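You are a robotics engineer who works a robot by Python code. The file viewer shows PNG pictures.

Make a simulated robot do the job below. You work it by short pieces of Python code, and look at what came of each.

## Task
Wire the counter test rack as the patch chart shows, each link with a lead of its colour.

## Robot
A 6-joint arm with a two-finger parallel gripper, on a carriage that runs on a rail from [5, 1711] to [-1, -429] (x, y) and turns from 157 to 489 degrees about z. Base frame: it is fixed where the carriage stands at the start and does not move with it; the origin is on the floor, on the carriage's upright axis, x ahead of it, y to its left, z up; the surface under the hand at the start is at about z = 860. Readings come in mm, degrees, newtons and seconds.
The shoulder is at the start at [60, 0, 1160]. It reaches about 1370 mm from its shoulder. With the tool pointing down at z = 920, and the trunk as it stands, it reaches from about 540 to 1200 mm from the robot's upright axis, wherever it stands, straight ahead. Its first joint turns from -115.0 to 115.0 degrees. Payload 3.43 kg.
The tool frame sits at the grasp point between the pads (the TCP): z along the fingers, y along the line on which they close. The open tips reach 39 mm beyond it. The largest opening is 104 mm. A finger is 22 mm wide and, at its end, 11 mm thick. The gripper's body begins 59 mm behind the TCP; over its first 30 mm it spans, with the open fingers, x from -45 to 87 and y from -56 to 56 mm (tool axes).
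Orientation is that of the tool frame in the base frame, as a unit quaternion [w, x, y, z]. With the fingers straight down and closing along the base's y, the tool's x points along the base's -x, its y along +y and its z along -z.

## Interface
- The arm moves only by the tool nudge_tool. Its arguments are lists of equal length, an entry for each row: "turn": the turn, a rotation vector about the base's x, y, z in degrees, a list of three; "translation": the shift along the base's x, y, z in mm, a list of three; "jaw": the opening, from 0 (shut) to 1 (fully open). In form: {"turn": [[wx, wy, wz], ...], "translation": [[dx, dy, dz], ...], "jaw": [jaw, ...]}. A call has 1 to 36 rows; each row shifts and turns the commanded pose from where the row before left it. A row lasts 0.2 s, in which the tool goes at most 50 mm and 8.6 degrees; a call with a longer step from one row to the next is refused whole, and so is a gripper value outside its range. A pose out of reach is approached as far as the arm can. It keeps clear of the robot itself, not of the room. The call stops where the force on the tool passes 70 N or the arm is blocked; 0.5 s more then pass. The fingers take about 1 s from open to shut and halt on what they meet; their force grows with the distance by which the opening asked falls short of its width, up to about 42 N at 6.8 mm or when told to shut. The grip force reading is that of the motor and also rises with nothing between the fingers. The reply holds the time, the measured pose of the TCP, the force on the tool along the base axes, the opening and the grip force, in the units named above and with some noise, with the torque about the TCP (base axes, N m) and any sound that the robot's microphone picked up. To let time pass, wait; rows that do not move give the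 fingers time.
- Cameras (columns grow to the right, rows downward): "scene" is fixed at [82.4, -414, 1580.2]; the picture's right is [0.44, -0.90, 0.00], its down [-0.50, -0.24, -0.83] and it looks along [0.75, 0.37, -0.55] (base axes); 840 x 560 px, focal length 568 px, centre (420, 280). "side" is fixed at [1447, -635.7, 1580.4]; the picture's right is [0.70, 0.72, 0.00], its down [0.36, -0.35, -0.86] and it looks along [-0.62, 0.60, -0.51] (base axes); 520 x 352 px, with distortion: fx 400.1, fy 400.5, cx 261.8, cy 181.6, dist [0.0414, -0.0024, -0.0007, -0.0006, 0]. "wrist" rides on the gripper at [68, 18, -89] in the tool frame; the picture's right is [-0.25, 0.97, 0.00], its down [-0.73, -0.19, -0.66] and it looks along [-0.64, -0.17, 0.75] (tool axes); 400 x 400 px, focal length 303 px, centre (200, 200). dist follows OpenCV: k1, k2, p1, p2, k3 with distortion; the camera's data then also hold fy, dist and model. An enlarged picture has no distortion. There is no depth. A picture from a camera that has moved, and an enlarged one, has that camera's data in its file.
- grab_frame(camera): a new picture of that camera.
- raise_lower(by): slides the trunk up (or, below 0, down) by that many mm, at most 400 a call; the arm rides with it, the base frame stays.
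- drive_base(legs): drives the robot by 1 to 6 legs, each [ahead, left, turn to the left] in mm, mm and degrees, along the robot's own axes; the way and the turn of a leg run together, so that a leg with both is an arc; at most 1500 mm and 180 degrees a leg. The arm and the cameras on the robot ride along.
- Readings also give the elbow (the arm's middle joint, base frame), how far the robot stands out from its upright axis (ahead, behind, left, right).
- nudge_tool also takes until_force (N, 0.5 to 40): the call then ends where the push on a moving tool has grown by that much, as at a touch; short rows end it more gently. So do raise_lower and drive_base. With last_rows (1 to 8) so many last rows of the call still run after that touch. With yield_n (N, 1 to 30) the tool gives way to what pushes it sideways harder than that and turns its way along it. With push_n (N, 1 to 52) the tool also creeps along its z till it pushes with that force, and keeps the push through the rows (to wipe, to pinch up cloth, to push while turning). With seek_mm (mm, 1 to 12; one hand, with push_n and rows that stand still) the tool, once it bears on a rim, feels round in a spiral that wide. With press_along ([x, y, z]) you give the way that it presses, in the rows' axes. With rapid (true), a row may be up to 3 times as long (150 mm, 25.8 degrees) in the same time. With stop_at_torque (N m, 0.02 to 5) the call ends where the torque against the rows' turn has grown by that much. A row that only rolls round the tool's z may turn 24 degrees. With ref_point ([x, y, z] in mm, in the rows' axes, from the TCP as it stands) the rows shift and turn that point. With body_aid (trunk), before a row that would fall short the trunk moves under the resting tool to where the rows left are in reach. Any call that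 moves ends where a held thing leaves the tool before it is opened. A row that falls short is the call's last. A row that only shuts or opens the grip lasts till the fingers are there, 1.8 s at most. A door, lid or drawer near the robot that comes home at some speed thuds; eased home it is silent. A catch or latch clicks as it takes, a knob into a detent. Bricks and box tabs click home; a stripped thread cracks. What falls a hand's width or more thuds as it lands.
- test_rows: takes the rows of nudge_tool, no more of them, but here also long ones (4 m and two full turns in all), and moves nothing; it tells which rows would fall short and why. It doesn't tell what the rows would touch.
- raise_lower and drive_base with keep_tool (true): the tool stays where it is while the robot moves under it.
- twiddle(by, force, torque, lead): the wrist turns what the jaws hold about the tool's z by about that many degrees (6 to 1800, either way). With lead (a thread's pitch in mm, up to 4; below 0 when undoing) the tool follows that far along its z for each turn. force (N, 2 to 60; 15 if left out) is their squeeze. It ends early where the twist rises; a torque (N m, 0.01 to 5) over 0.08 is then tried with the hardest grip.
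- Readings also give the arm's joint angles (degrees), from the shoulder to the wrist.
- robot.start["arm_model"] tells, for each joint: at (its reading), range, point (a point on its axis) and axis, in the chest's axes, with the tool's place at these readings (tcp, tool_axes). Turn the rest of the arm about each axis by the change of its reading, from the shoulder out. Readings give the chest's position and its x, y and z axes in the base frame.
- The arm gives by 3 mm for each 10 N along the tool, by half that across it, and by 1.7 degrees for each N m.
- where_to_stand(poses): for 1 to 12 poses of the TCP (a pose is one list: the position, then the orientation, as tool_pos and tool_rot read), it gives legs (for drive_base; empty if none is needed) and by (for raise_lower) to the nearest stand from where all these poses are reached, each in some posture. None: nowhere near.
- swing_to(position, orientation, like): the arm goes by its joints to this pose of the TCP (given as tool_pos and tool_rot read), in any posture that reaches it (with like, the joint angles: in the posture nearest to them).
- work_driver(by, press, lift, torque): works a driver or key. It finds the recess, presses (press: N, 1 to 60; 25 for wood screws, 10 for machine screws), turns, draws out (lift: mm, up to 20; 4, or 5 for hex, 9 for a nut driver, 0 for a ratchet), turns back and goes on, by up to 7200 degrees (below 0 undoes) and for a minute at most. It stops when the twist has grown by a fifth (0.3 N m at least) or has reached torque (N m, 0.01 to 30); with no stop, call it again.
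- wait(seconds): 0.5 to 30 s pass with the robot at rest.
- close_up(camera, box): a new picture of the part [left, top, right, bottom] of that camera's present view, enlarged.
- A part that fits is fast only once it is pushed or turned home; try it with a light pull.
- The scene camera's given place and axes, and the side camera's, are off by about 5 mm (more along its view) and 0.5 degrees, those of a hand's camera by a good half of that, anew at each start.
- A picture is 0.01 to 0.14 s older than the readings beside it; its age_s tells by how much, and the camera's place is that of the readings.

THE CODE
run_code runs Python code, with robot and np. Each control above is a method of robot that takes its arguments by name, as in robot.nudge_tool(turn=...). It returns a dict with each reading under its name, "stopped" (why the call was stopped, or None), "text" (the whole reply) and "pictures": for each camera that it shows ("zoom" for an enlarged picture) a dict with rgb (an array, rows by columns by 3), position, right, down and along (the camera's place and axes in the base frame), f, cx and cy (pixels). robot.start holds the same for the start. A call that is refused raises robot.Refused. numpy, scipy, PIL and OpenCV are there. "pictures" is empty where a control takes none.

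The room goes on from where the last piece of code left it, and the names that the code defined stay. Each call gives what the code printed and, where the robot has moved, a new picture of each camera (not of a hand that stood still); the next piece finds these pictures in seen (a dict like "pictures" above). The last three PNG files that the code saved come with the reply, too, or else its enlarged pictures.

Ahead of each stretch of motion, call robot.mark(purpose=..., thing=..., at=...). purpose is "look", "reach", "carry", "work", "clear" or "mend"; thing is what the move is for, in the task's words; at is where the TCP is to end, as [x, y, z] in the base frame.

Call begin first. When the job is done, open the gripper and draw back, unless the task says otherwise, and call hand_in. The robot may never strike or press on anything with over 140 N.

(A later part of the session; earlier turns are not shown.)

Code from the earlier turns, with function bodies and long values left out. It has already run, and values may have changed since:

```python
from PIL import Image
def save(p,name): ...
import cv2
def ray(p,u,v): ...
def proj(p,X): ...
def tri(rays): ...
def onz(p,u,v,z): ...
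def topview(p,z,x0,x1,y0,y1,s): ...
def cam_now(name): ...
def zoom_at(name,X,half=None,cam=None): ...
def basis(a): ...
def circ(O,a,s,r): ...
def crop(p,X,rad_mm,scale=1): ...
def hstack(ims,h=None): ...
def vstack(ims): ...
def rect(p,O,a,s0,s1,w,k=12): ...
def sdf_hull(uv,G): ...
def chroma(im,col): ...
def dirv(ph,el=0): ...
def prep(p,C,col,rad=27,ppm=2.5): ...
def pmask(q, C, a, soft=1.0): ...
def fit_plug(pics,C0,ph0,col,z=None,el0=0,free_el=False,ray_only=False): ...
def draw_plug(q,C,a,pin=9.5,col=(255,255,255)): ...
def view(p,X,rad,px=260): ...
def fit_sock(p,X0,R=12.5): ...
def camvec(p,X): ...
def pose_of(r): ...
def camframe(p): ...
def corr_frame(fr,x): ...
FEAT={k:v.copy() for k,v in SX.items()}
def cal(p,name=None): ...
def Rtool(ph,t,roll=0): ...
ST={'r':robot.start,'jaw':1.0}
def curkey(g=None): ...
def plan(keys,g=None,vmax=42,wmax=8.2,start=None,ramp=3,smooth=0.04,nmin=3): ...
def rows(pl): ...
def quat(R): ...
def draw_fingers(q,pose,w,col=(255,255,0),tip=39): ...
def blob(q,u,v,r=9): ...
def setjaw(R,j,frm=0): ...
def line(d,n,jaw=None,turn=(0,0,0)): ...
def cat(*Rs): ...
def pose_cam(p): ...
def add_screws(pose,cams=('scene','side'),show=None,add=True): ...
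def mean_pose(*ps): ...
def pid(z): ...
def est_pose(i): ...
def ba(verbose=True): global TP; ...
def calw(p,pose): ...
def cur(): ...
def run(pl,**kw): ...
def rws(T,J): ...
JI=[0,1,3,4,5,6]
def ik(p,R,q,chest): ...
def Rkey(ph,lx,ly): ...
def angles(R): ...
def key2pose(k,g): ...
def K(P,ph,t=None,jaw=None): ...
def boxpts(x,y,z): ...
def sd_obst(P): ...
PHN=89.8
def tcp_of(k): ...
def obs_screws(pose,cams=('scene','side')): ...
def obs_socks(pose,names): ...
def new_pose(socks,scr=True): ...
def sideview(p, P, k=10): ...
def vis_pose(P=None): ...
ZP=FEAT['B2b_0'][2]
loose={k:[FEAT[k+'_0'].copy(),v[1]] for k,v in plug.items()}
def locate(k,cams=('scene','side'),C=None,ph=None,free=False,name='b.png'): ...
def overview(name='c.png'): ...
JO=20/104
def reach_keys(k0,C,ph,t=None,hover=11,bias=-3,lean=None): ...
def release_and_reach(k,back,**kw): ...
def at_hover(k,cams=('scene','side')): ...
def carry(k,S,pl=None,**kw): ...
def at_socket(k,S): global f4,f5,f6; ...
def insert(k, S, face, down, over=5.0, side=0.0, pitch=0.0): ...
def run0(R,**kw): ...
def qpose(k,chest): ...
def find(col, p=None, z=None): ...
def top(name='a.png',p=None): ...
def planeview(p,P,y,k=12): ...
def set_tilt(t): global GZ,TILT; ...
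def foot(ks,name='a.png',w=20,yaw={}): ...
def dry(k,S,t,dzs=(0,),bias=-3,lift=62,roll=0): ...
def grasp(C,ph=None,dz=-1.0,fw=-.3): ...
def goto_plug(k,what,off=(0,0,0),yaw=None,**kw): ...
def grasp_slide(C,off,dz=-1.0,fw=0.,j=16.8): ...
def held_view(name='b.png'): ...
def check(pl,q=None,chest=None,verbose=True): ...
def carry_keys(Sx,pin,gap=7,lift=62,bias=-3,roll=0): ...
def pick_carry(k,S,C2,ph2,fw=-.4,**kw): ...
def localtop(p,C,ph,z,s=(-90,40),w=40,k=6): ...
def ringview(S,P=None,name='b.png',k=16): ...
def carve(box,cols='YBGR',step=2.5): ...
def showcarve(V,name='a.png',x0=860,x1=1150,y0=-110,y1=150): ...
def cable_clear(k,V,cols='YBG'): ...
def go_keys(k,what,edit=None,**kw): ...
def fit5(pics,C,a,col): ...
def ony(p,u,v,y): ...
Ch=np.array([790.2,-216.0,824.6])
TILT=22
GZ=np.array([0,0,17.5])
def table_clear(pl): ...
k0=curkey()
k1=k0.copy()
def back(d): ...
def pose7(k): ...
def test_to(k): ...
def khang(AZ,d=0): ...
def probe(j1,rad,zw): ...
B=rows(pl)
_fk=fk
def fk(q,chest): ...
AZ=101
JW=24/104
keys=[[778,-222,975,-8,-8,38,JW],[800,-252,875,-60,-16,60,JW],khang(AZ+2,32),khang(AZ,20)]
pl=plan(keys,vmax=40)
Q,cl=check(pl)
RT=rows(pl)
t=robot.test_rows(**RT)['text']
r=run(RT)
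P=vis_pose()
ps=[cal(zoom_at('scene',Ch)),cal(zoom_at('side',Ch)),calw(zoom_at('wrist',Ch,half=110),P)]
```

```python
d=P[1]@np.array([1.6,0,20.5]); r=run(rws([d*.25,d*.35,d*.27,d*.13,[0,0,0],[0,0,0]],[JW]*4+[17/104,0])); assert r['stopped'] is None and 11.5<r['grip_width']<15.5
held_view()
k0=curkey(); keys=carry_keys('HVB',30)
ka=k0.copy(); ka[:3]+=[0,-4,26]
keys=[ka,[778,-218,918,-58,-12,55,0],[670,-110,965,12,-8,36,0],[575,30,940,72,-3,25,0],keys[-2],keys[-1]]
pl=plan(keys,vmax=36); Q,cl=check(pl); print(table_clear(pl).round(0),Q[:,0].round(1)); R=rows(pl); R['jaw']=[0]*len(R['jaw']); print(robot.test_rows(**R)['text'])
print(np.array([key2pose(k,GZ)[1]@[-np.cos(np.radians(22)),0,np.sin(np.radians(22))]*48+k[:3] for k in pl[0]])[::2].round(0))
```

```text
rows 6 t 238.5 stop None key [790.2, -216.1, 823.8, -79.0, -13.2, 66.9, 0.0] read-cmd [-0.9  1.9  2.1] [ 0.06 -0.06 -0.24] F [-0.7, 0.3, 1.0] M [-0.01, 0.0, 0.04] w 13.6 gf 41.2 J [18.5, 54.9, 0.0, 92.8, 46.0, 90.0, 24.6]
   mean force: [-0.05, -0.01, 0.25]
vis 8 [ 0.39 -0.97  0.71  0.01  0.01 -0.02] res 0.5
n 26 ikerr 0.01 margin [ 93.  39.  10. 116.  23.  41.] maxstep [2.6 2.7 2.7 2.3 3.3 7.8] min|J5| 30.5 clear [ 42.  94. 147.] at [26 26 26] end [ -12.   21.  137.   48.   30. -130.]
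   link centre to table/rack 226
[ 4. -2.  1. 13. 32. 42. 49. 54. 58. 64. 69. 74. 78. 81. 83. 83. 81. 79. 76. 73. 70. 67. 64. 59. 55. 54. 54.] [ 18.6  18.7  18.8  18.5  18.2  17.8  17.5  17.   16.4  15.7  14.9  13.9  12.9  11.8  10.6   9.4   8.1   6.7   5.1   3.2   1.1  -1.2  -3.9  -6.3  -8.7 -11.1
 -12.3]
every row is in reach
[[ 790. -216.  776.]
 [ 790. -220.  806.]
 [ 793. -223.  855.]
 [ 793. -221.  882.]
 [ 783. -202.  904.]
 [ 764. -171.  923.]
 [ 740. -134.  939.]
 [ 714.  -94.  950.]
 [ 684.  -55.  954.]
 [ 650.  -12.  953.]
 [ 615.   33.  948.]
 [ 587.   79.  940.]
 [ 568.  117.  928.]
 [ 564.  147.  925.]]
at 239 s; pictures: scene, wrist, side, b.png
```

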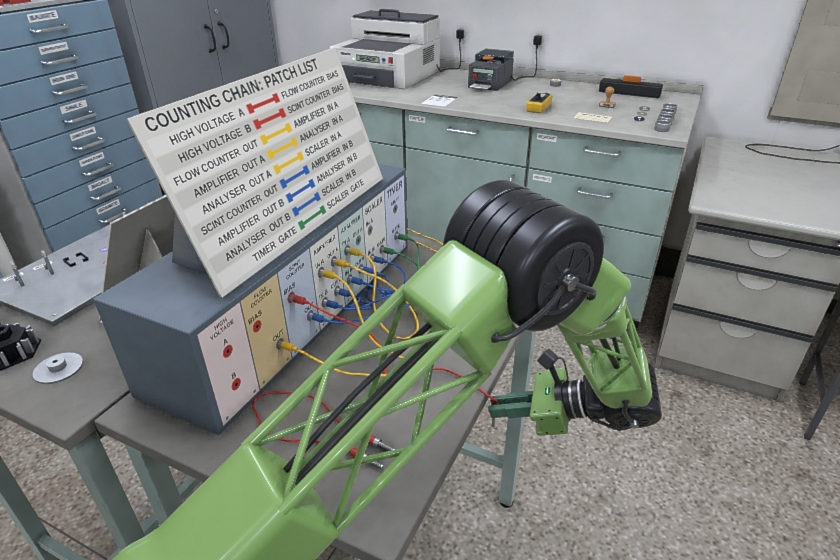

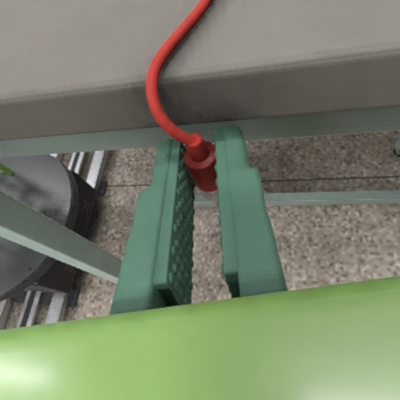

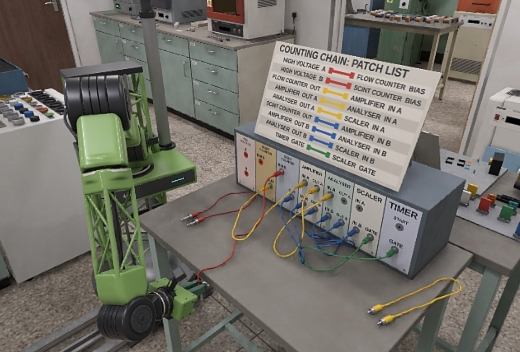

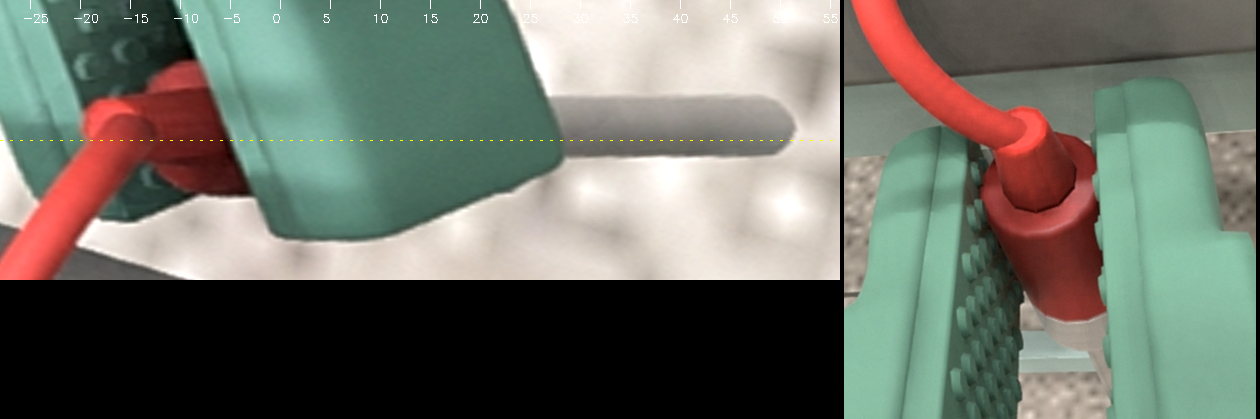

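```python
kz=k0.copy(); kz[:3]+=[1,-8,5]; ka=k0.copy(); ka[:3]+=[1,-11,32]
ke=carry_keys('HVB',30,gap=9)
keys=[kz,ka,[778,-218,920,-58,-12,55,0],[670,-110,965,12,-8,36,0],[575,28,940,72,-3,25,0],ke[-2],ke[-1]]
pl=plan(keys,vmax=36); print(table_clear(pl).round(0)); R=rows(pl); R['jaw']=[0]*len(R['jaw']); t=robot.test_rows(**R)['text']; assert t.startswith('every'),t
r=carry('R2a','HVB',pl=pl); assert r['stopped'] is None
def sideview(p,P,k=10):
    a=P[1]@[-np.cos(np.radians(TILT)),0,np.sin(np.radians(TILT))]; dn=P[1]@[np.sin(np.radians(TILT)),0,np.cos(np.radians(TILT))]; G=P[0]+P[1]@GZ
    S,T=np.meshgrid(np.arange(-24,64,1/k),np.arange(-14,14,1/k)); uv=(proj(p,G+S[...,None]*a+T[...,None]*dn)-.5).astype(np.float32)
    im=cv2.remap(np.asarray(p['rgb']).astype(np.uint8),uv[...,0],uv[...,1],cv2.INTER_CUBIC); im=np.clip(im*1.5,0,255).astype(np.uint8)
    for s in range(-20,64,5): cv2.line(im,((s+24)*k,0),((s+24)*k,8),(255,255,255),1); cv2.putText(im,str(s),((s+24)*k-8,22),0,.4,(255,255,255),1)
    for s in range(0,88*k,10): im[14*k,s:s+3]=(255,255,0)
    return im
at_socket('R2a','HVB'); ringview('HVB'); ov=overview()
```

```text
[ 4.  5.  7. 16. 33. 43. 48. 53. 58. 63. 69. 73. 77. 81. 83. 83. 81. 79. 76. 73. 70. 67. 64. 60. 56. 54. 54.]
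n 26 ikerr 0.01 margin [ 93.  38.  10. 117.  23.  41.] maxstep [2.6 2.7 2.7 2.3 3.4 7.8] min|J5| 30.5 clear [ 44.  96. 149.] at [26 26 26] end [ -12.   21.  137.   47.   31. -131.]
   link centre to table/rack 228
rows 26 t 244.1 stop None key [564.2, 96.7, 925.4, 89.8, 0.1, 22.0, 0.0] read-cmd [-0.9  2.2  1.7] [0.17 0.16 0.23] F [-0.2, 0.4, 0.1] M [-0.02, 0.0, 0.01] w 13.9 gf 41.7 J [-12.3, 20.3, 0.0, 136.8, 47.4, 30.8, -130.4]
vis 8 [ 0.26 -0.21 -0.12 -0.    0.01  0.  ] res 0.4
vis-cmd [-1.06  1.55  2.53] [ 0.18 -0.22  0.23]
socket-G [ 1.25 55.45 -2.93] [89.98 -0.14 22.23]
at 244 s; pictures: scene, wrist, side, a.png, b.png, c.png
```

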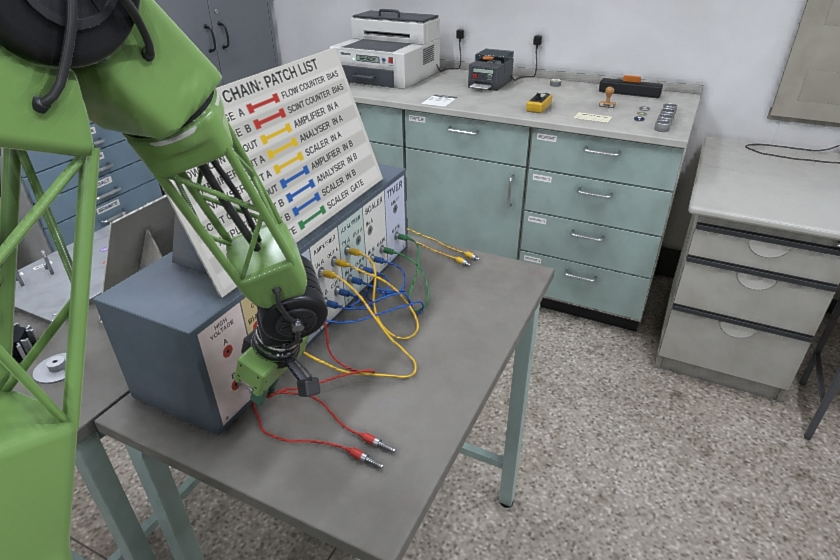

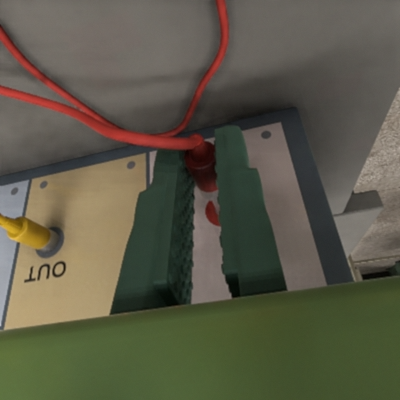

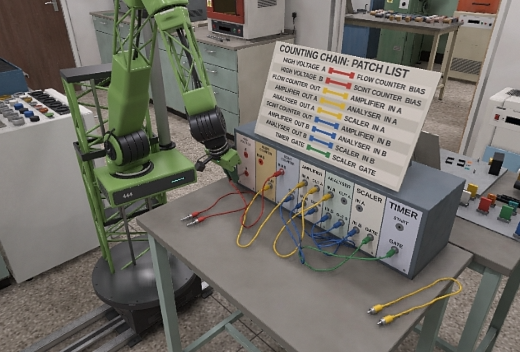

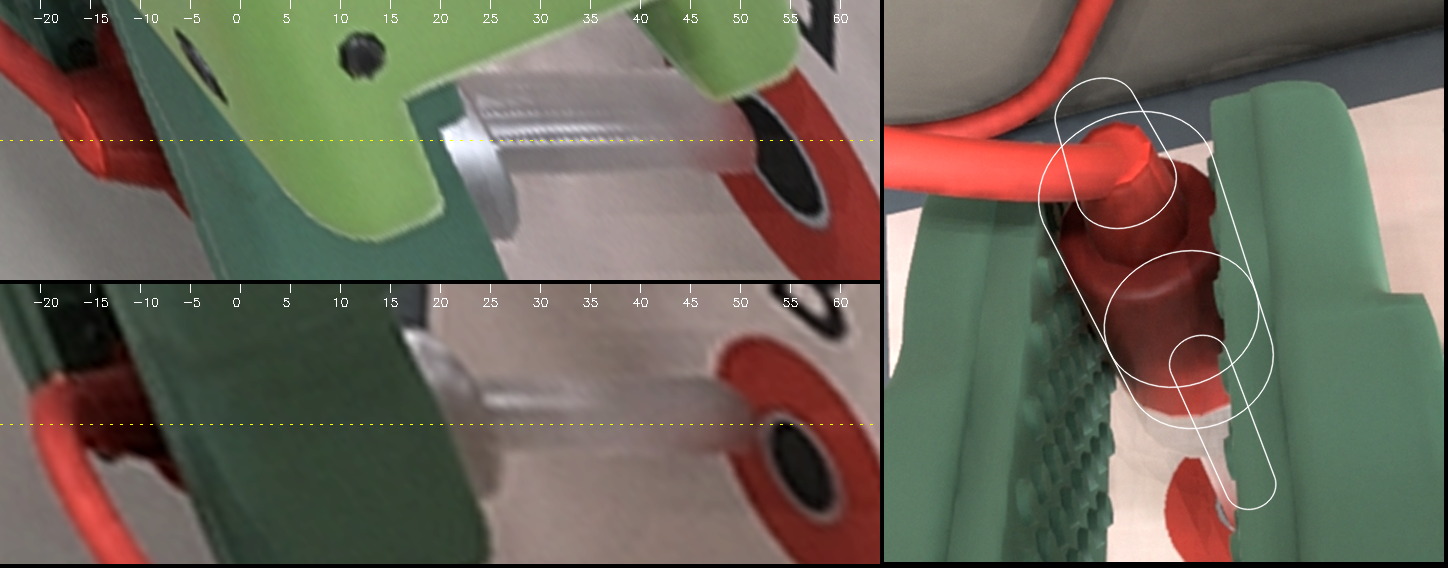

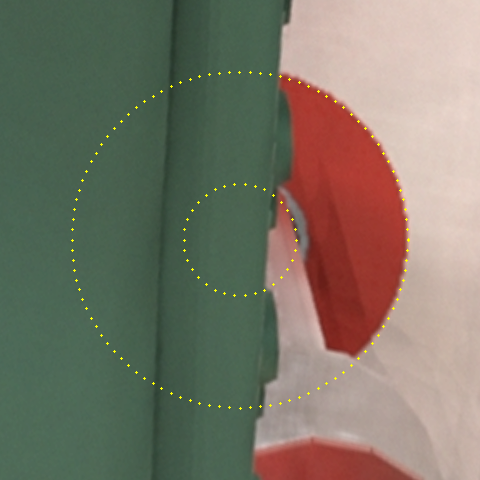

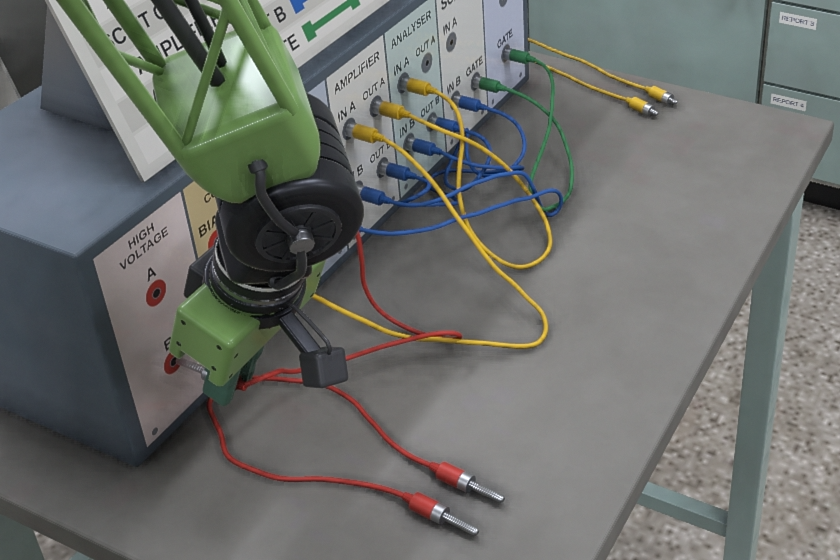

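```python
r=insert('R2a','HVB',21.3,-1.3,over=5.5,side=-.4)
im=vstack([locate('R1a'),locate('R1b')]); Image.fromarray(im).save('b.png'); foot(['R1a','R1b'],w=16.8); ov=overview()
```

```text
gap 4.2 lateral [ 0.85 -0.   -4.44] turn [-0.  0. -0.]
rows 13 t 246.9 stop None key [564.1, 137.5, 923.5, 90.0, -0.1, 22.2, 0.0] read-cmd [ 0.4 -3.3 -0.3] [-0.3   0.09  0.03] F [0.5, -16.8, -0.1] M [-0.22, 0.02, -0.03] w 13.9 gf 41.3 J [-16.5, 20.9, 0.0, 136.5, 49.2, 29.3, -128.1]
   heard: snap
vis 8 [-0.46 -0.53 -0.12 -0.   -0.01  0.01] res 0.4
collar gap -0.96 overtravel 4.14 lat [ 0.24 -0.    0.11]
R1a [568.17 -69.42 867.09] -94.7 0 res 0.06 moved [-0.  -0.1  0. ]
R1b [602.19 -72.19 867.09] -94.3 0 res 0.063 moved [ 0.  -0.1 -0. ]
at 247 s; pictures: scene, wrist, side, b.png, a.png, c.png
```

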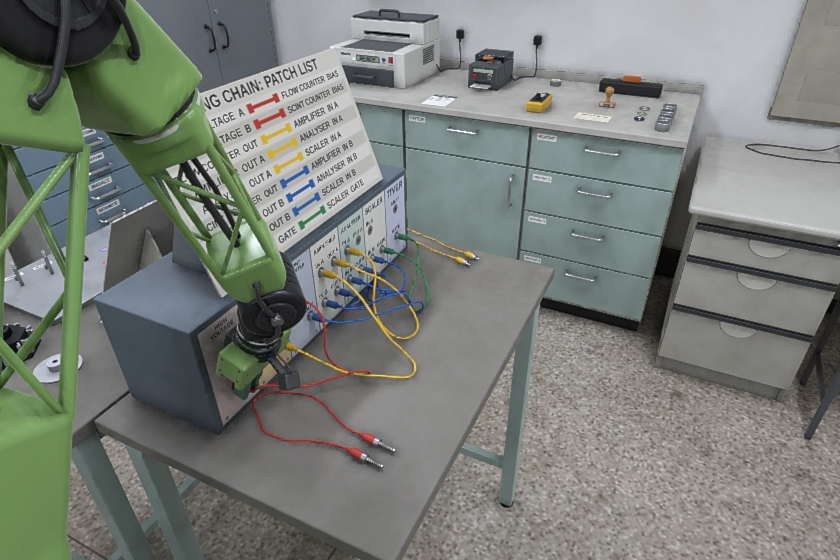

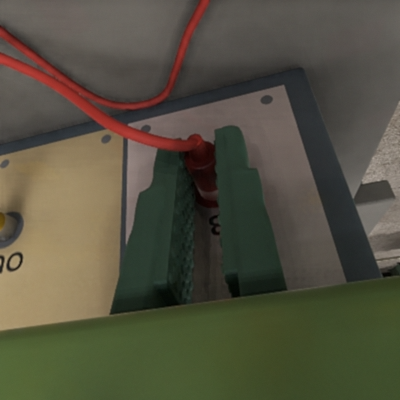

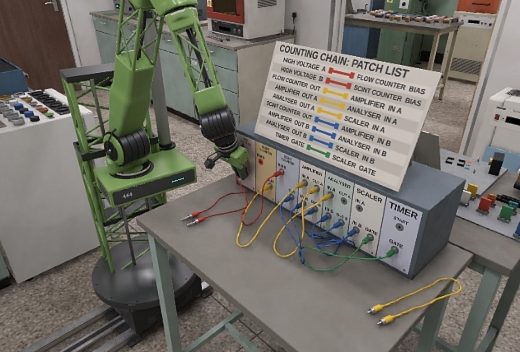

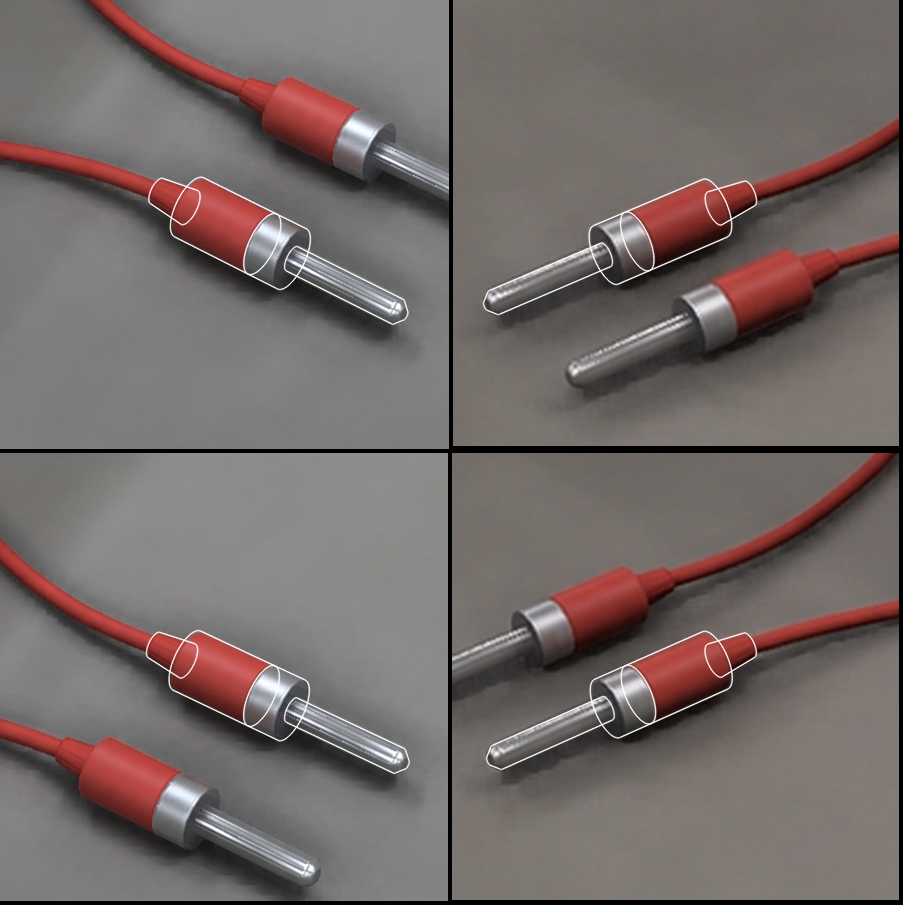

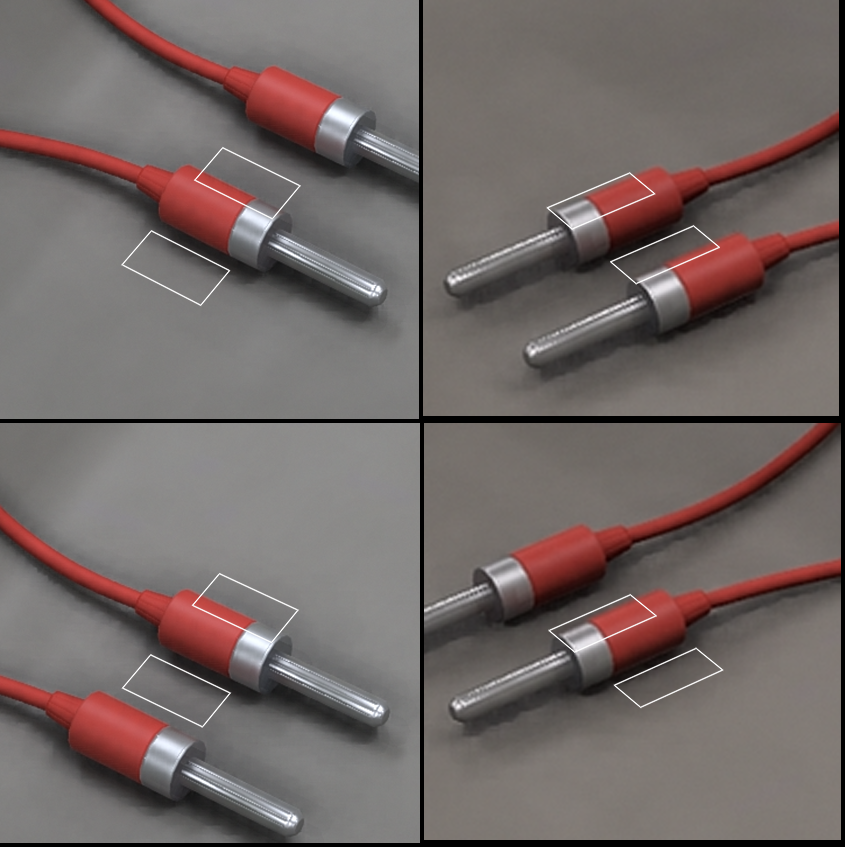

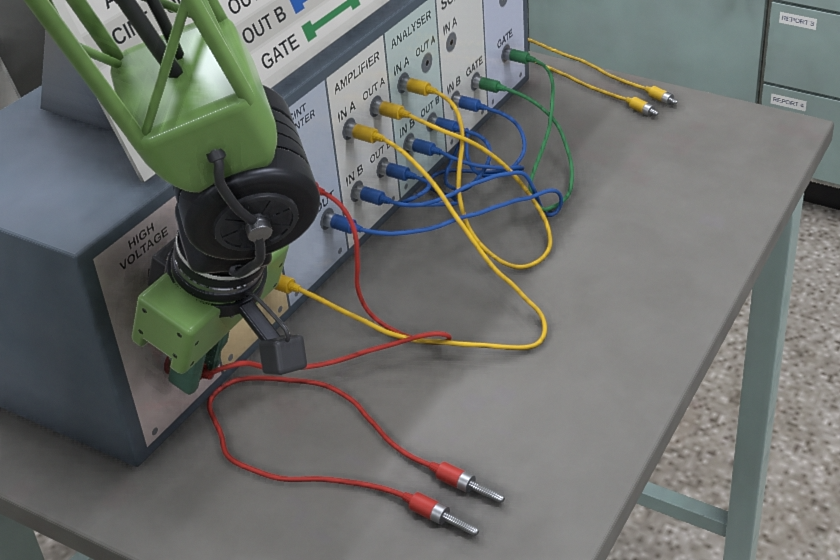

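```python
set_tilt(16); C,ph=loose['R1b']
C2,ph2=go_keys('R1b','first',bias=-6); assert np.linalg.norm(C2-C)<2.5
grasp((C2+C)/2,fw=-.3)
keys=carry_keys('FBIAS',30,bias=-5,lift=100); keys[2][1]-=8; pl=plan(keys); R=rows(pl); R['jaw']=[0]*len(R['jaw']); t=robot.test_rows(**R)['text']; assert t.startswith('every'),t
r=carry('R1b','FBIAS',pl=pl); assert r['stopped'] is None; at_socket('R1b','FBIAS'); ringview('FBIAS'); ov=overview()
```

```text
[[564. 125. 944.  90.  -0.  22.   0.]
 [572.  85. 958.  64.  -3.  17.   0.]
 [589.  -5. 947.  -2.  -7.   3.   0.]
 [601. -64. 922. -72.  -3. -11.   0.]
 [602. -72. 892. -94.  -1. -16.   0.]
 [602. -72. 878. -94.  -1. -16.   0.]]
n 27 ikerr 0.01 margin [ 96.  36.  11. 114.  77.  43.] maxstep [ 1.4  1.4  0.9  4.2  2.  12. ] min|J5| 26.8 clear [  8.  66. 118.] at [0 0 0] end [-10.  26. 134. -38.  27. 129.]
   link centre to table/rack 199
rows 29 t 253.4 stop None key [602.2, -72.2, 878.1, -94.3, -1.2, -16.0, 0.2] read-cmd [ 0.3 -0.1  0.5] [-0.01  0.13 -0.01] F [-0.3, 0.4, -0.2] M [-0.01, 0.0, 0.03] w 19.6 gf 0.1 J [-10.2, 26.1, 0.0, 133.4, -37.5, 27.0, 129.1]
vis 8 [ 0.43  0.44  0.    0.    0.02 -0.01] res 0.7
vis-cmd [0.67 0.52 0.29] [ 0.03 -0.17 -0.05]
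wrist fit [0.33 0.68 0.  ] -0.0 0.107 G-C [ 0.34 -0.16 11.29]
rows 6 t 255.2 stop None key [602.4, -71.5, 866.1, -94.2, -1.4, -16.0, 0.0] read-cmd [ 0.7  1.2 -0.8] [-0.06 -0.13 -0.1 ] F [-0.8, -1.3, 7.6] M [0.01, -0.01, -0.01] w 14.1 gf 38.5 J [-10.3, 27.0, 0.0, 134.1, -39.8, 25.7, 131.8]
   mean force: [0.6, -0.92, 8.16]
n 27 ikerr 0.0 margin [ 98.  36.  13. 125.  70.  41.] maxstep [ 1.2  1.5  1.1  4.7  2.  12.2] min|J5| 25.8 clear [ 40.  92. 134.] at [27  0  0] end [ -14.   18.  124.   26.   39. -106.]
   link centre to table/rack 213
rows 27 t 261.1 stop None key [634.2, 98.5, 995.3, 89.8, 0.1, 16.0, 0.0] read-cmd [0.1 0.9 0.6] [-0.15  0.3  -0.17] F [-0.5, -1.1, 0.0] M [-0.01, -0.01, 0.0] w 14.1 gf 37.6 J [-14.4, 18.4, 0.0, 124.4, 25.6, 39.0, -105.4]
vis 8 [ 0.12 -0.79 -0.07 -0.    0.01  0.01] res 0.6
vis-cmd [-0.71 -0.37 -0.07] [-0.18 -0.25 -0.13]
socket-G [ 0.9  55.37 -0.33] [89.62 -0.19 15.88]
at 262 s; pictures: scene, wrist, side, a.png, b.png, c.png
```

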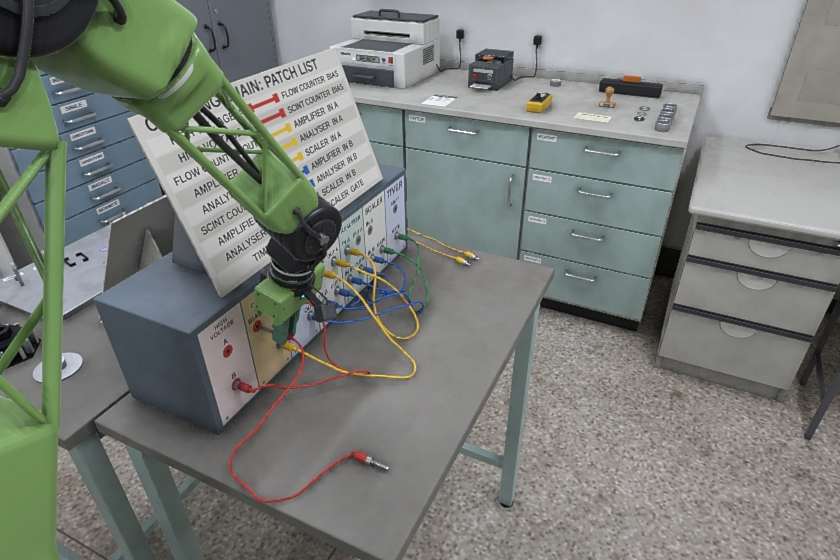

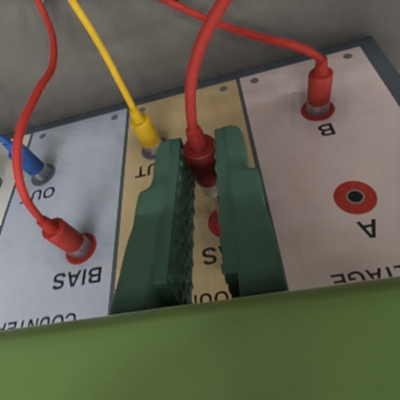

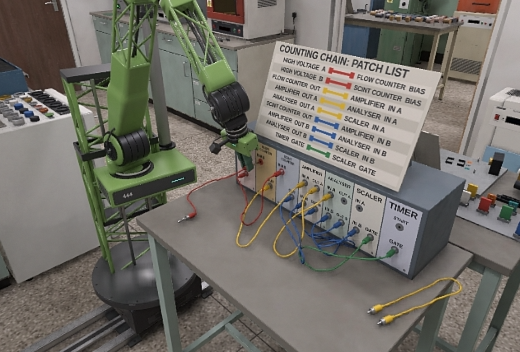

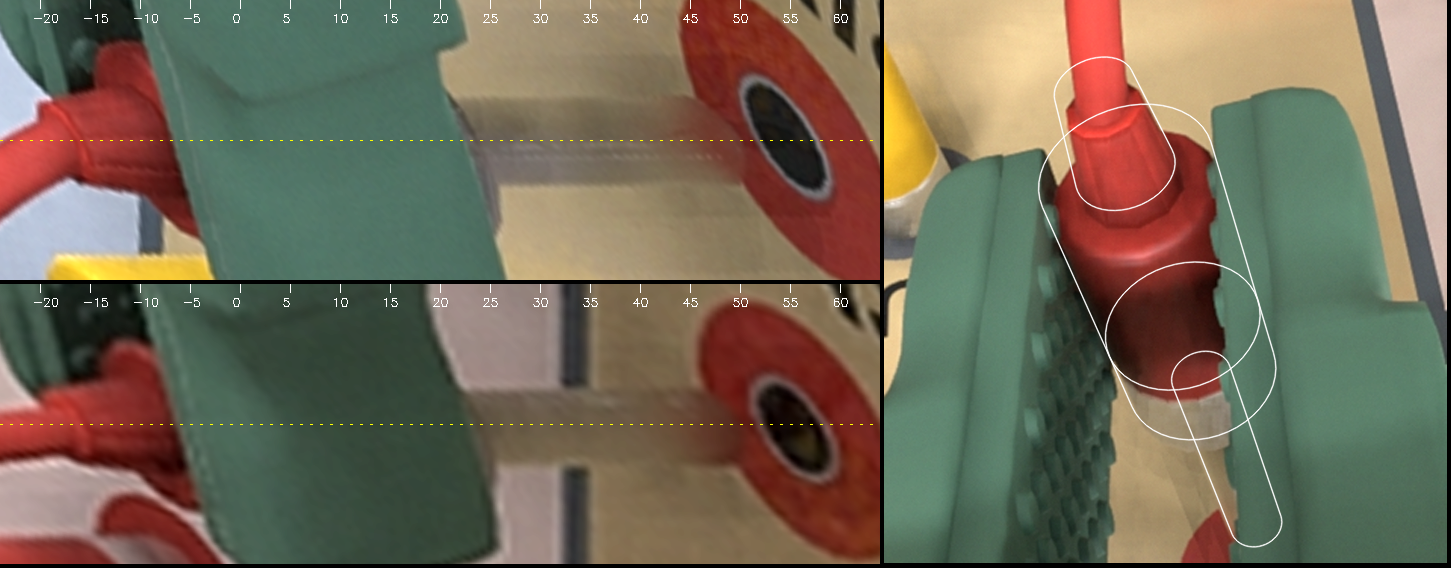

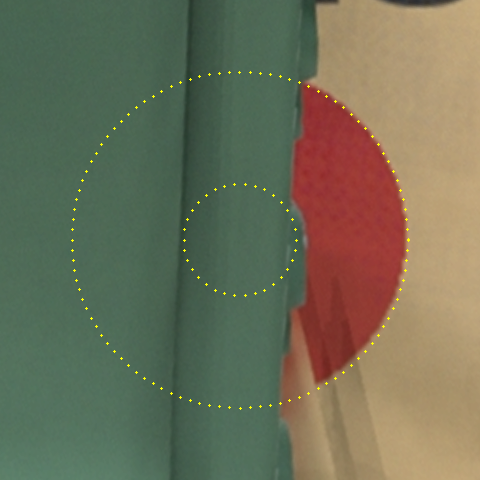

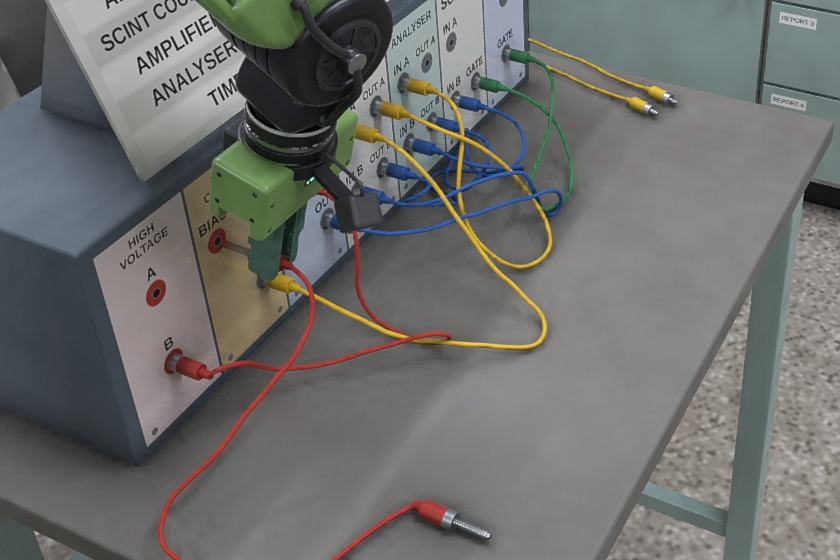

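```python
r=insert('R1b','FBIAS',19.7,.1,over=5.5)
print(r if not isinstance(r,dict) else r.get('text'))
```

```text
gap 5.7 lateral [ 0.59 -0.   -0.12] turn [ 0. -0.  0.]
rows 13 t 264.5 stop None key [634.3, 138.9, 995.1, 89.6, -0.2, 15.9, 0.0] read-cmd [ 0.5 -4.6 -0.3] [-0.44 -0.09  0.04] F [0.1, -16.9, 1.5] M [-0.19, 0.01, 0.0] w 14.1 gf 36.9 J [-18.1, 18.6, 0.0, 123.8, 25.3, 38.2, -101.4]
   heard: snap
vis 8 [ 0.06 -0.1   0.59  0.01 -0.02  0.01] res 0.5
collar gap -0.43 overtravel 4.67 lat [-0.08  0.    0.35]
time: 264.5
tool_pos: [634.8, 129.1, 1013.0]
tool_rot: [0.094, -0.699, 0.703, 0.096]
wrist_force: [0.1, -16.9, 1.5]
moment: [-0.19, 0.01, 0.0]
grip_width: 14.1
grip_force: 36.9
joint angles: [-18.1, 18.6, 0.0, 123.8, 25.3, 38.2, -101.4]
elbow: [321.3, 31.9, 1552.8]
joints allow a turn about the tool's z of: [270.0, -70.0]
trunk travel left (down, up): [-532.0, 458.0]
robot x, y, heading: [-0.6, -3.1, -9.8]
stands out: [674.0, 460.0, 1936.0, 672.0]
chest position: [0.8, -0.2, 916.4]
chest axes: [[0.9852, -0.1713, 0.0], [0.1713, 0.9852, 0.0006], [-0.0001, -0.0006, 1.0]]
heard: snap
at 265 s; pictures: scene, wrist, side, 814_zoom.png, 815_zoom.png
```

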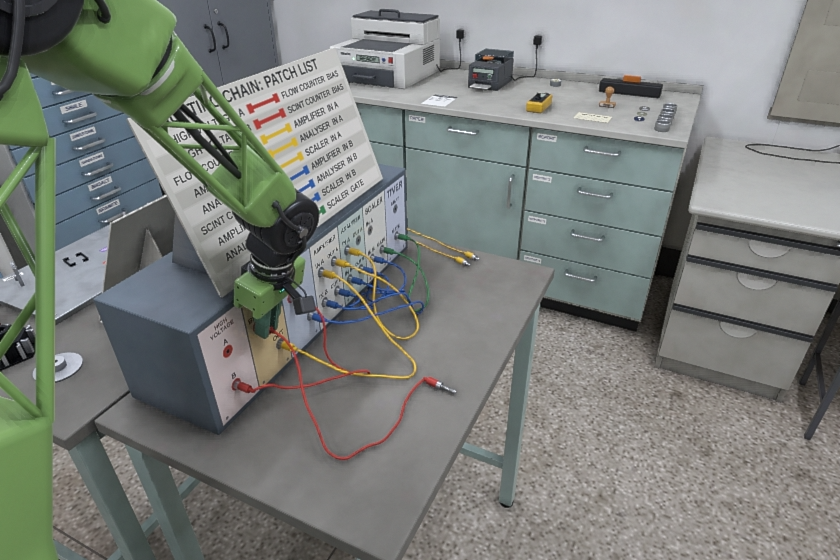

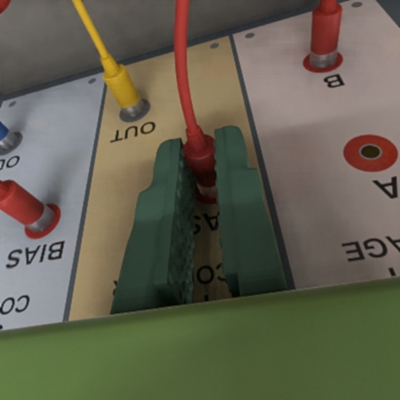

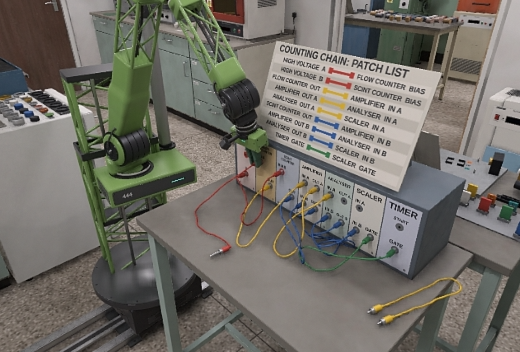

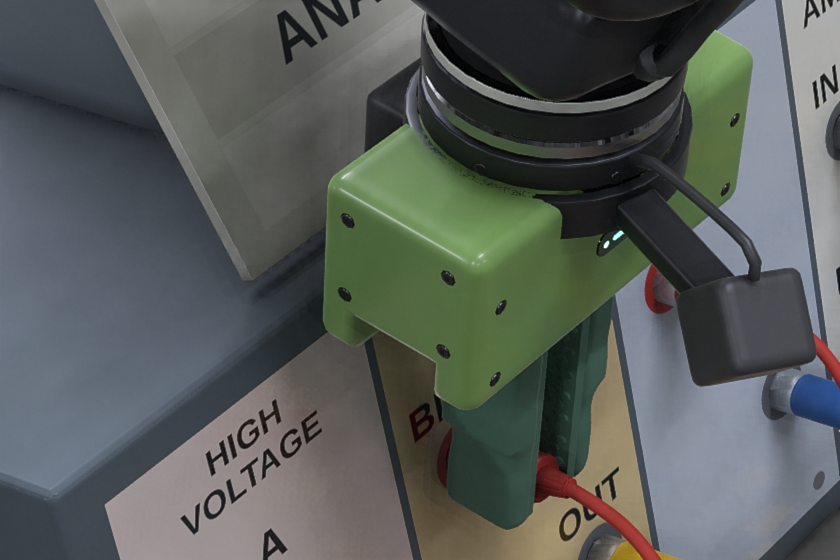

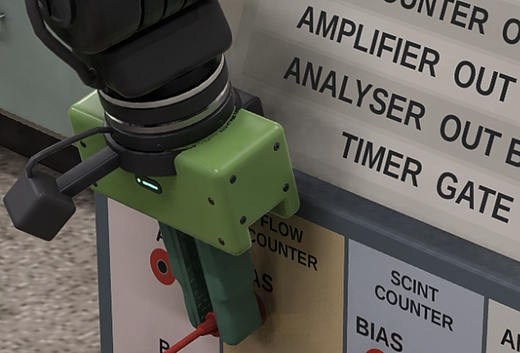

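```python
import inspect
print(loose)
print(find('R') if False else '')
ov=overview()
```

```text
{'Y1a': [array([ 445.52619871, -103.64652378,  867.3       ]), np.float64(-108.94422068845795)], 'Y1b': [array([501.4308006 , -30.80783282, 867.08702064]), np.float64(-79.29668184930095)], 'R1a': [array([568.16899171, -69.41704295, 867.08702064]), np.float64(-94.67722754159713)], 'R1b': [array([602.19377787, -72.18540965, 867.08702064]), np.float64(-94.25889246769978)], 'B1a': [array([ 682.51459187, -130.61202444,  867.08702064]), np.float64(-109.80335566574328)], 'B1b': [array([ 712.65529403, -135.98533078,  867.08702064]), np.float64(-107.54531490293948)], 'Y2a': [array([757.48789476, -73.88668539, 867.08702064]), np.float64(-77.09913578309948)], 'Y2b': [array([788.13271734, -55.85183476, 867.08702064]), np.float64(-78.7564823527413)], 'Ga': [array([1040.65178516, -110.7752696 ,  867.08702064]), np.float64(-53.83991878105494)], 'Gb': [array([ 888.39462117, -140.31519965,  867.08702064]), np.float64(-64.86162037242525)], 'R2a': [array([973.90929461, -40.52962449, 867.08702064]), np.float64(-52.42163896713967)], 'R2b': [array([999.69713586, -27.96072486, 867.08702064]), np.float64(-70.15460644450621)], 'B3a': [array([1063.90608764,  -84.95834313,  867.08702064]), np.float64(-99.31589010748435)], 'B3b': [array([1011.62629172,  -98.63886667,  867.08702064]), np.float64(-88.75622506375942)], 'Y3a': [array([1164.27745123,    6.62549811,  867.15774863]), np.float64(-108.41175978658778)], 'Y3b': [array([1196.59866982,   -3.93252245,  867.13182418]), np.float64(-108.3573684566279)], 'B2a': [array([875.74224676, -53.66283175, 867.09007439]), -80], 'B2b': [array([893.74017925, -61.92580349, 867.08702064]), np.float64(-60.26715208152009)], 'tmp': [array([ 445.52619871, -103.64652378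,  867.3       ]), np.float64(-108.94422068845795)]}

at 265 s; pictures: c.png
```

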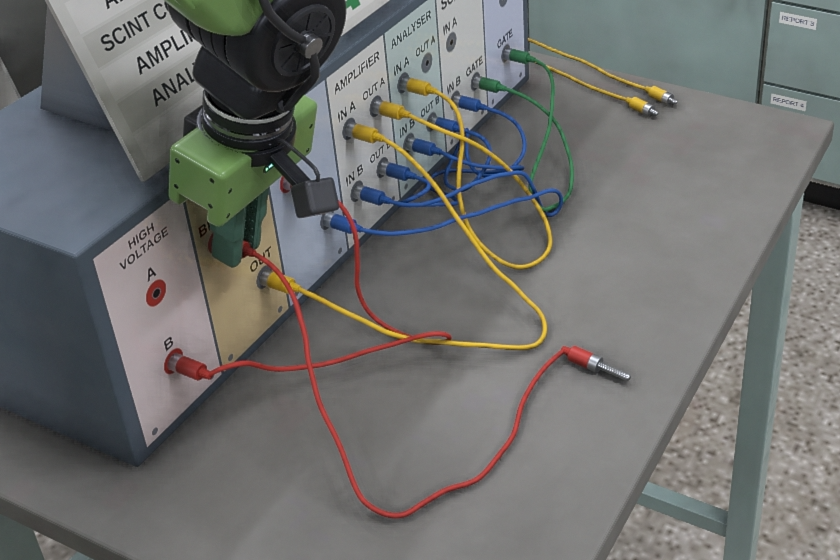

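```python
print(find('R'))
```

```text
[(762, -104, 315)]
at 265 s; pictures: none, as the robot has not moved
```

```python
locate('R1a',C=[762,-104,ZP],ph=-65); foot(['R1a'],w=16.8); top('c.png')
print(ST['back'],TILT)
```

```text
R1a [ 761.53 -107.64  867.09] -95.9 0 res 0.145 moved [193.4 -38.2   0. ]
4.666293529886581 16
at 265 s; pictures: b.png, a.png, c.png
```

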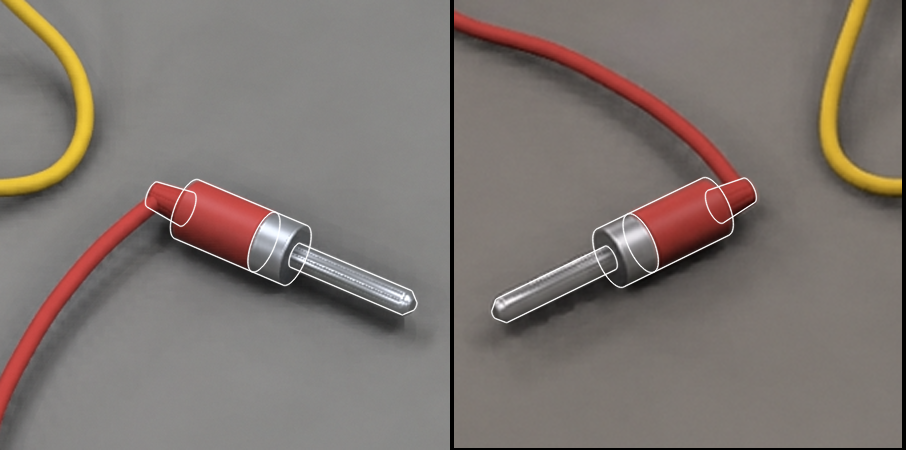

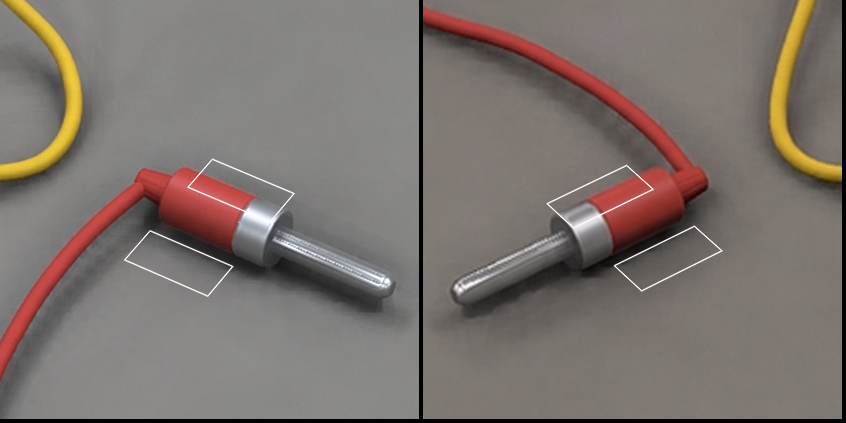

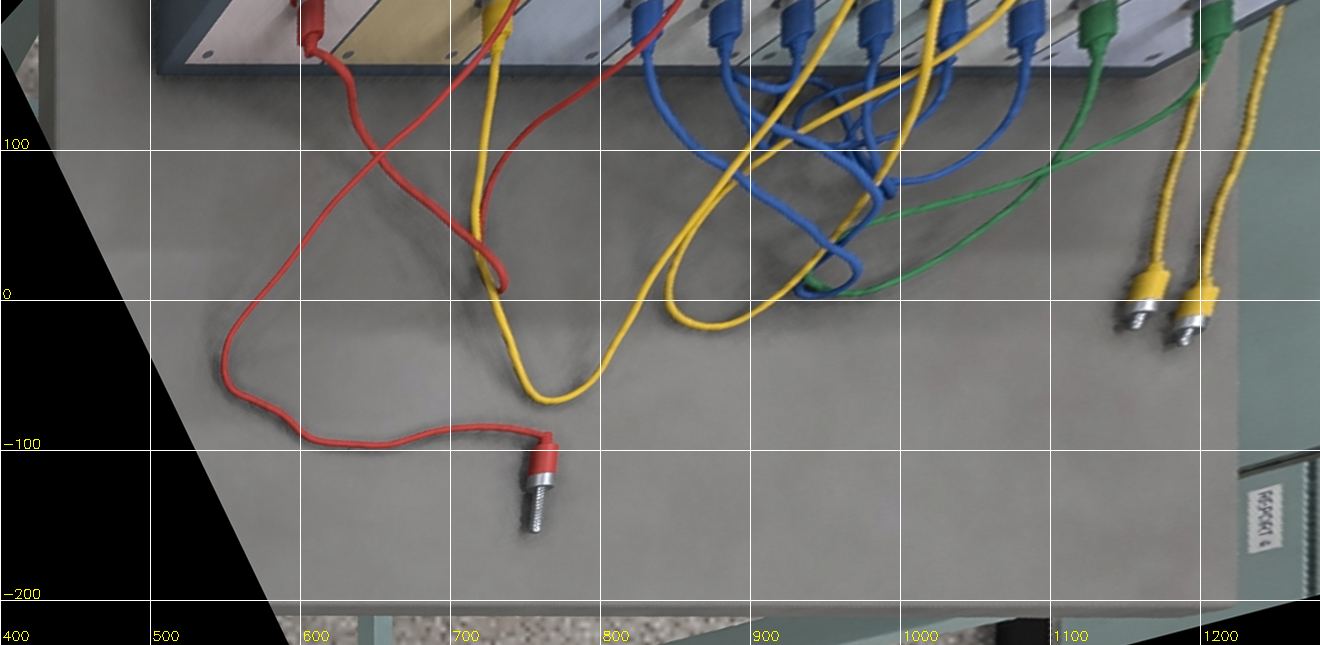

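```python
dry('R1a','HVA',16,(0,),bias=-3,lift=110)
C,ph=loose['R1a']; k0=curkey(); k0[:3]-=dirv(PHN)*ST['back']; k0[6]=JO
keys=reach_keys(k0,C,ph,bias=-6); print(np.round(keys,0)); pl=plan(keys,start=k0,vmax=45); Q,cl=check(pl)
# end pose at HVA reachable?
kE=K(FEAT['HVA']-dirv(PHN)*17.5,PHN); kM=K(FEAT['HVA']-dirv(PHN)*55,PHN)
k00=curkey()
T=[(kM[:3]-k00[:3]).tolist(),(kE[:3]-kM[:3]).tolist()]
print(robot.test_rows(turn=[[0,0,0]]*2,translation=T,jaw=[0,0])['text'])
Image.fromarray(hstack([view(cal(zoom_at(nm,np.array([760,-60,870]))),np.array([760,-60,870.]),110,500)['rgb'] for nm in('scene','side')])).save('a.png')
```

```text
R1a HVA 16 0 n 28 ikerr 0.0 margin [ 93.  32.  15. 136.  68.  55.] maxstep [ 3.2  1.4  1.5  2.8  1.7 10.4] min|J5| 34.8 clear [  5.  71. 127.] at [28 28 28] end [ -19.   14.  132.   28.   35. -104.]
   link centre to table/rack 213
[[ 634.  128. 1018.   90.   -0.   16.    0.]
 [ 660.   81. 1032.   64.   -3.   11.    0.]
 [ 718.  -28.  999.   -3.   -7.   -0.    0.]
 [ 756.  -98.  922.  -74.   -4.  -12.    0.]
 [ 762. -108.  892.  -96.   -2.  -16.    0.]
 [ 762. -108.  878.  -96.   -2.  -16.    0.]]
n 27 ikerr 0.01 margin [ 94.  35.  23. 137.  63.  56.] maxstep [ 1.2  0.9  1.4  2.5  2.5 10.2] min|J5| 36.8 clear [  7.  70. 112.] at [0 0 0] end [ -7.  34. 114. -27.  37. 116.]
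   link centre to table/rack 188
every row is in reach
at 265 s; pictures: scene, wrist, side, a.png
```

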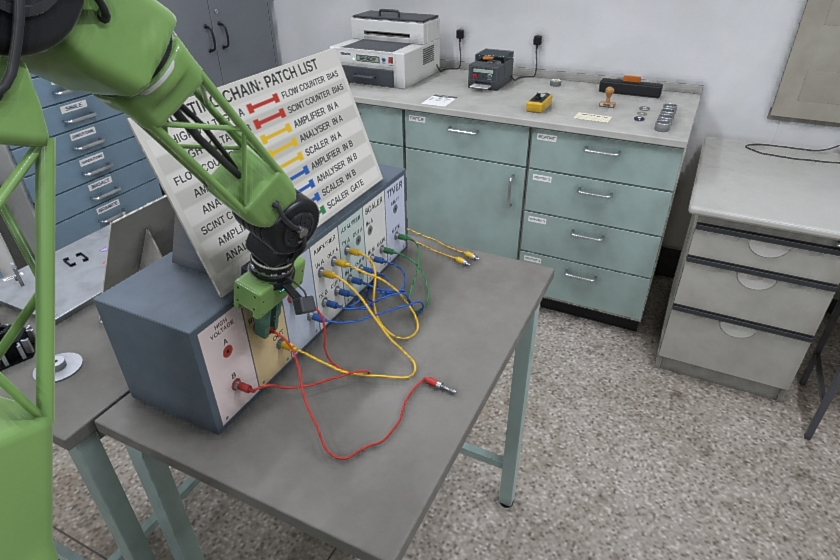

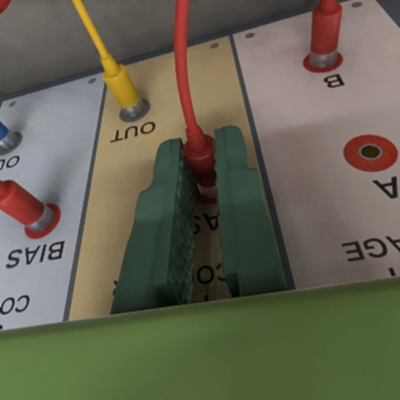

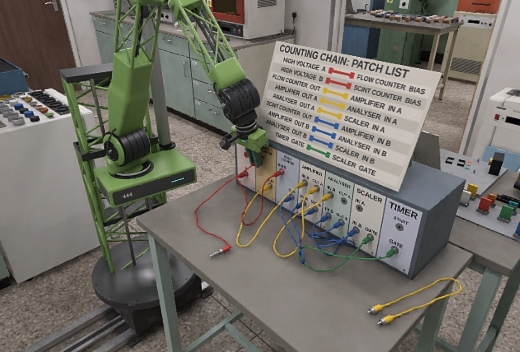

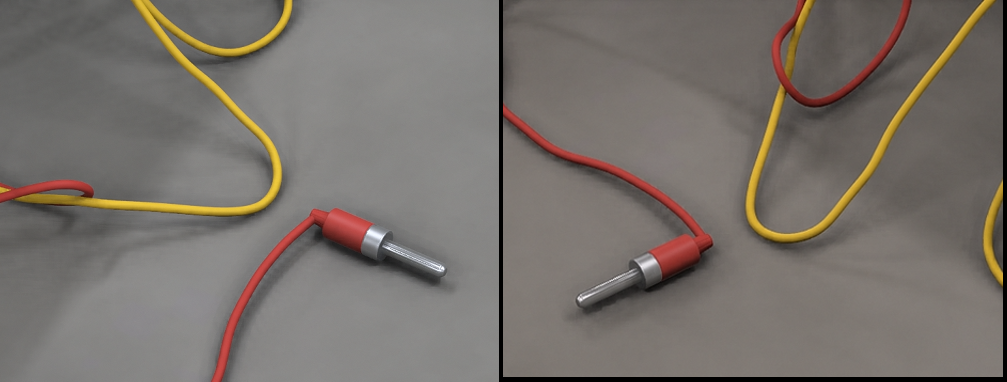

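```python
C2,ph2=go_keys('R1a','second',bias=-6)
```

```text
[[ 634.  128. 1018.   90.   -0.   16.    0.]
 [ 660.   81. 1032.   64.   -3.   11.    0.]
 [ 718.  -28.  999.   -3.   -7.   -0.    0.]
 [ 756.  -98.  922.  -74.   -4.  -12.    0.]
 [ 762. -108.  892.  -96.   -2.  -16.    0.]
 [ 762. -108.  878.  -96.   -2.  -16.    0.]]
n 27 ikerr 0.01 margin [ 94.  35.  23. 137.  63.  56.] maxstep [ 1.2  0.9  1.4  2.5  2.5 10.2] min|J5| 36.8 clear [  7.  70. 112.] at [0 0 0] end [ -7.  34. 114. -27.  37. 116.]
   link centre to table/rack 188
rows 29 t 271.0 stop None key [761.5, -107.6, 878.1, -95.9, -1.6, -15.9, 0.2] read-cmd [ 0.2  0.9 -0.7] [-0.11  0.18  0.13] F [-0.4, -0.1, -0.2] M [-0.06, -0.02, -0.02] w 20.3 gf 0.0 J [-7.2, 33.9, 0.0, 113.5, -27.5, 36.9, 115.9]
vis 8 [-0.38 -0.7   0.26  0.01  0.01 -0.02] res 0.6
vis-cmd [-0.52 -0.11 -0.59] [ 0.12 -0.18 -0.13]
wrist fit [ 0.04 -0.02  0.  ] 0.2 0.185 G-C [-0.56 -0.09 10.41]
at 271 s; pictures: scene, wrist, side, a.png
```

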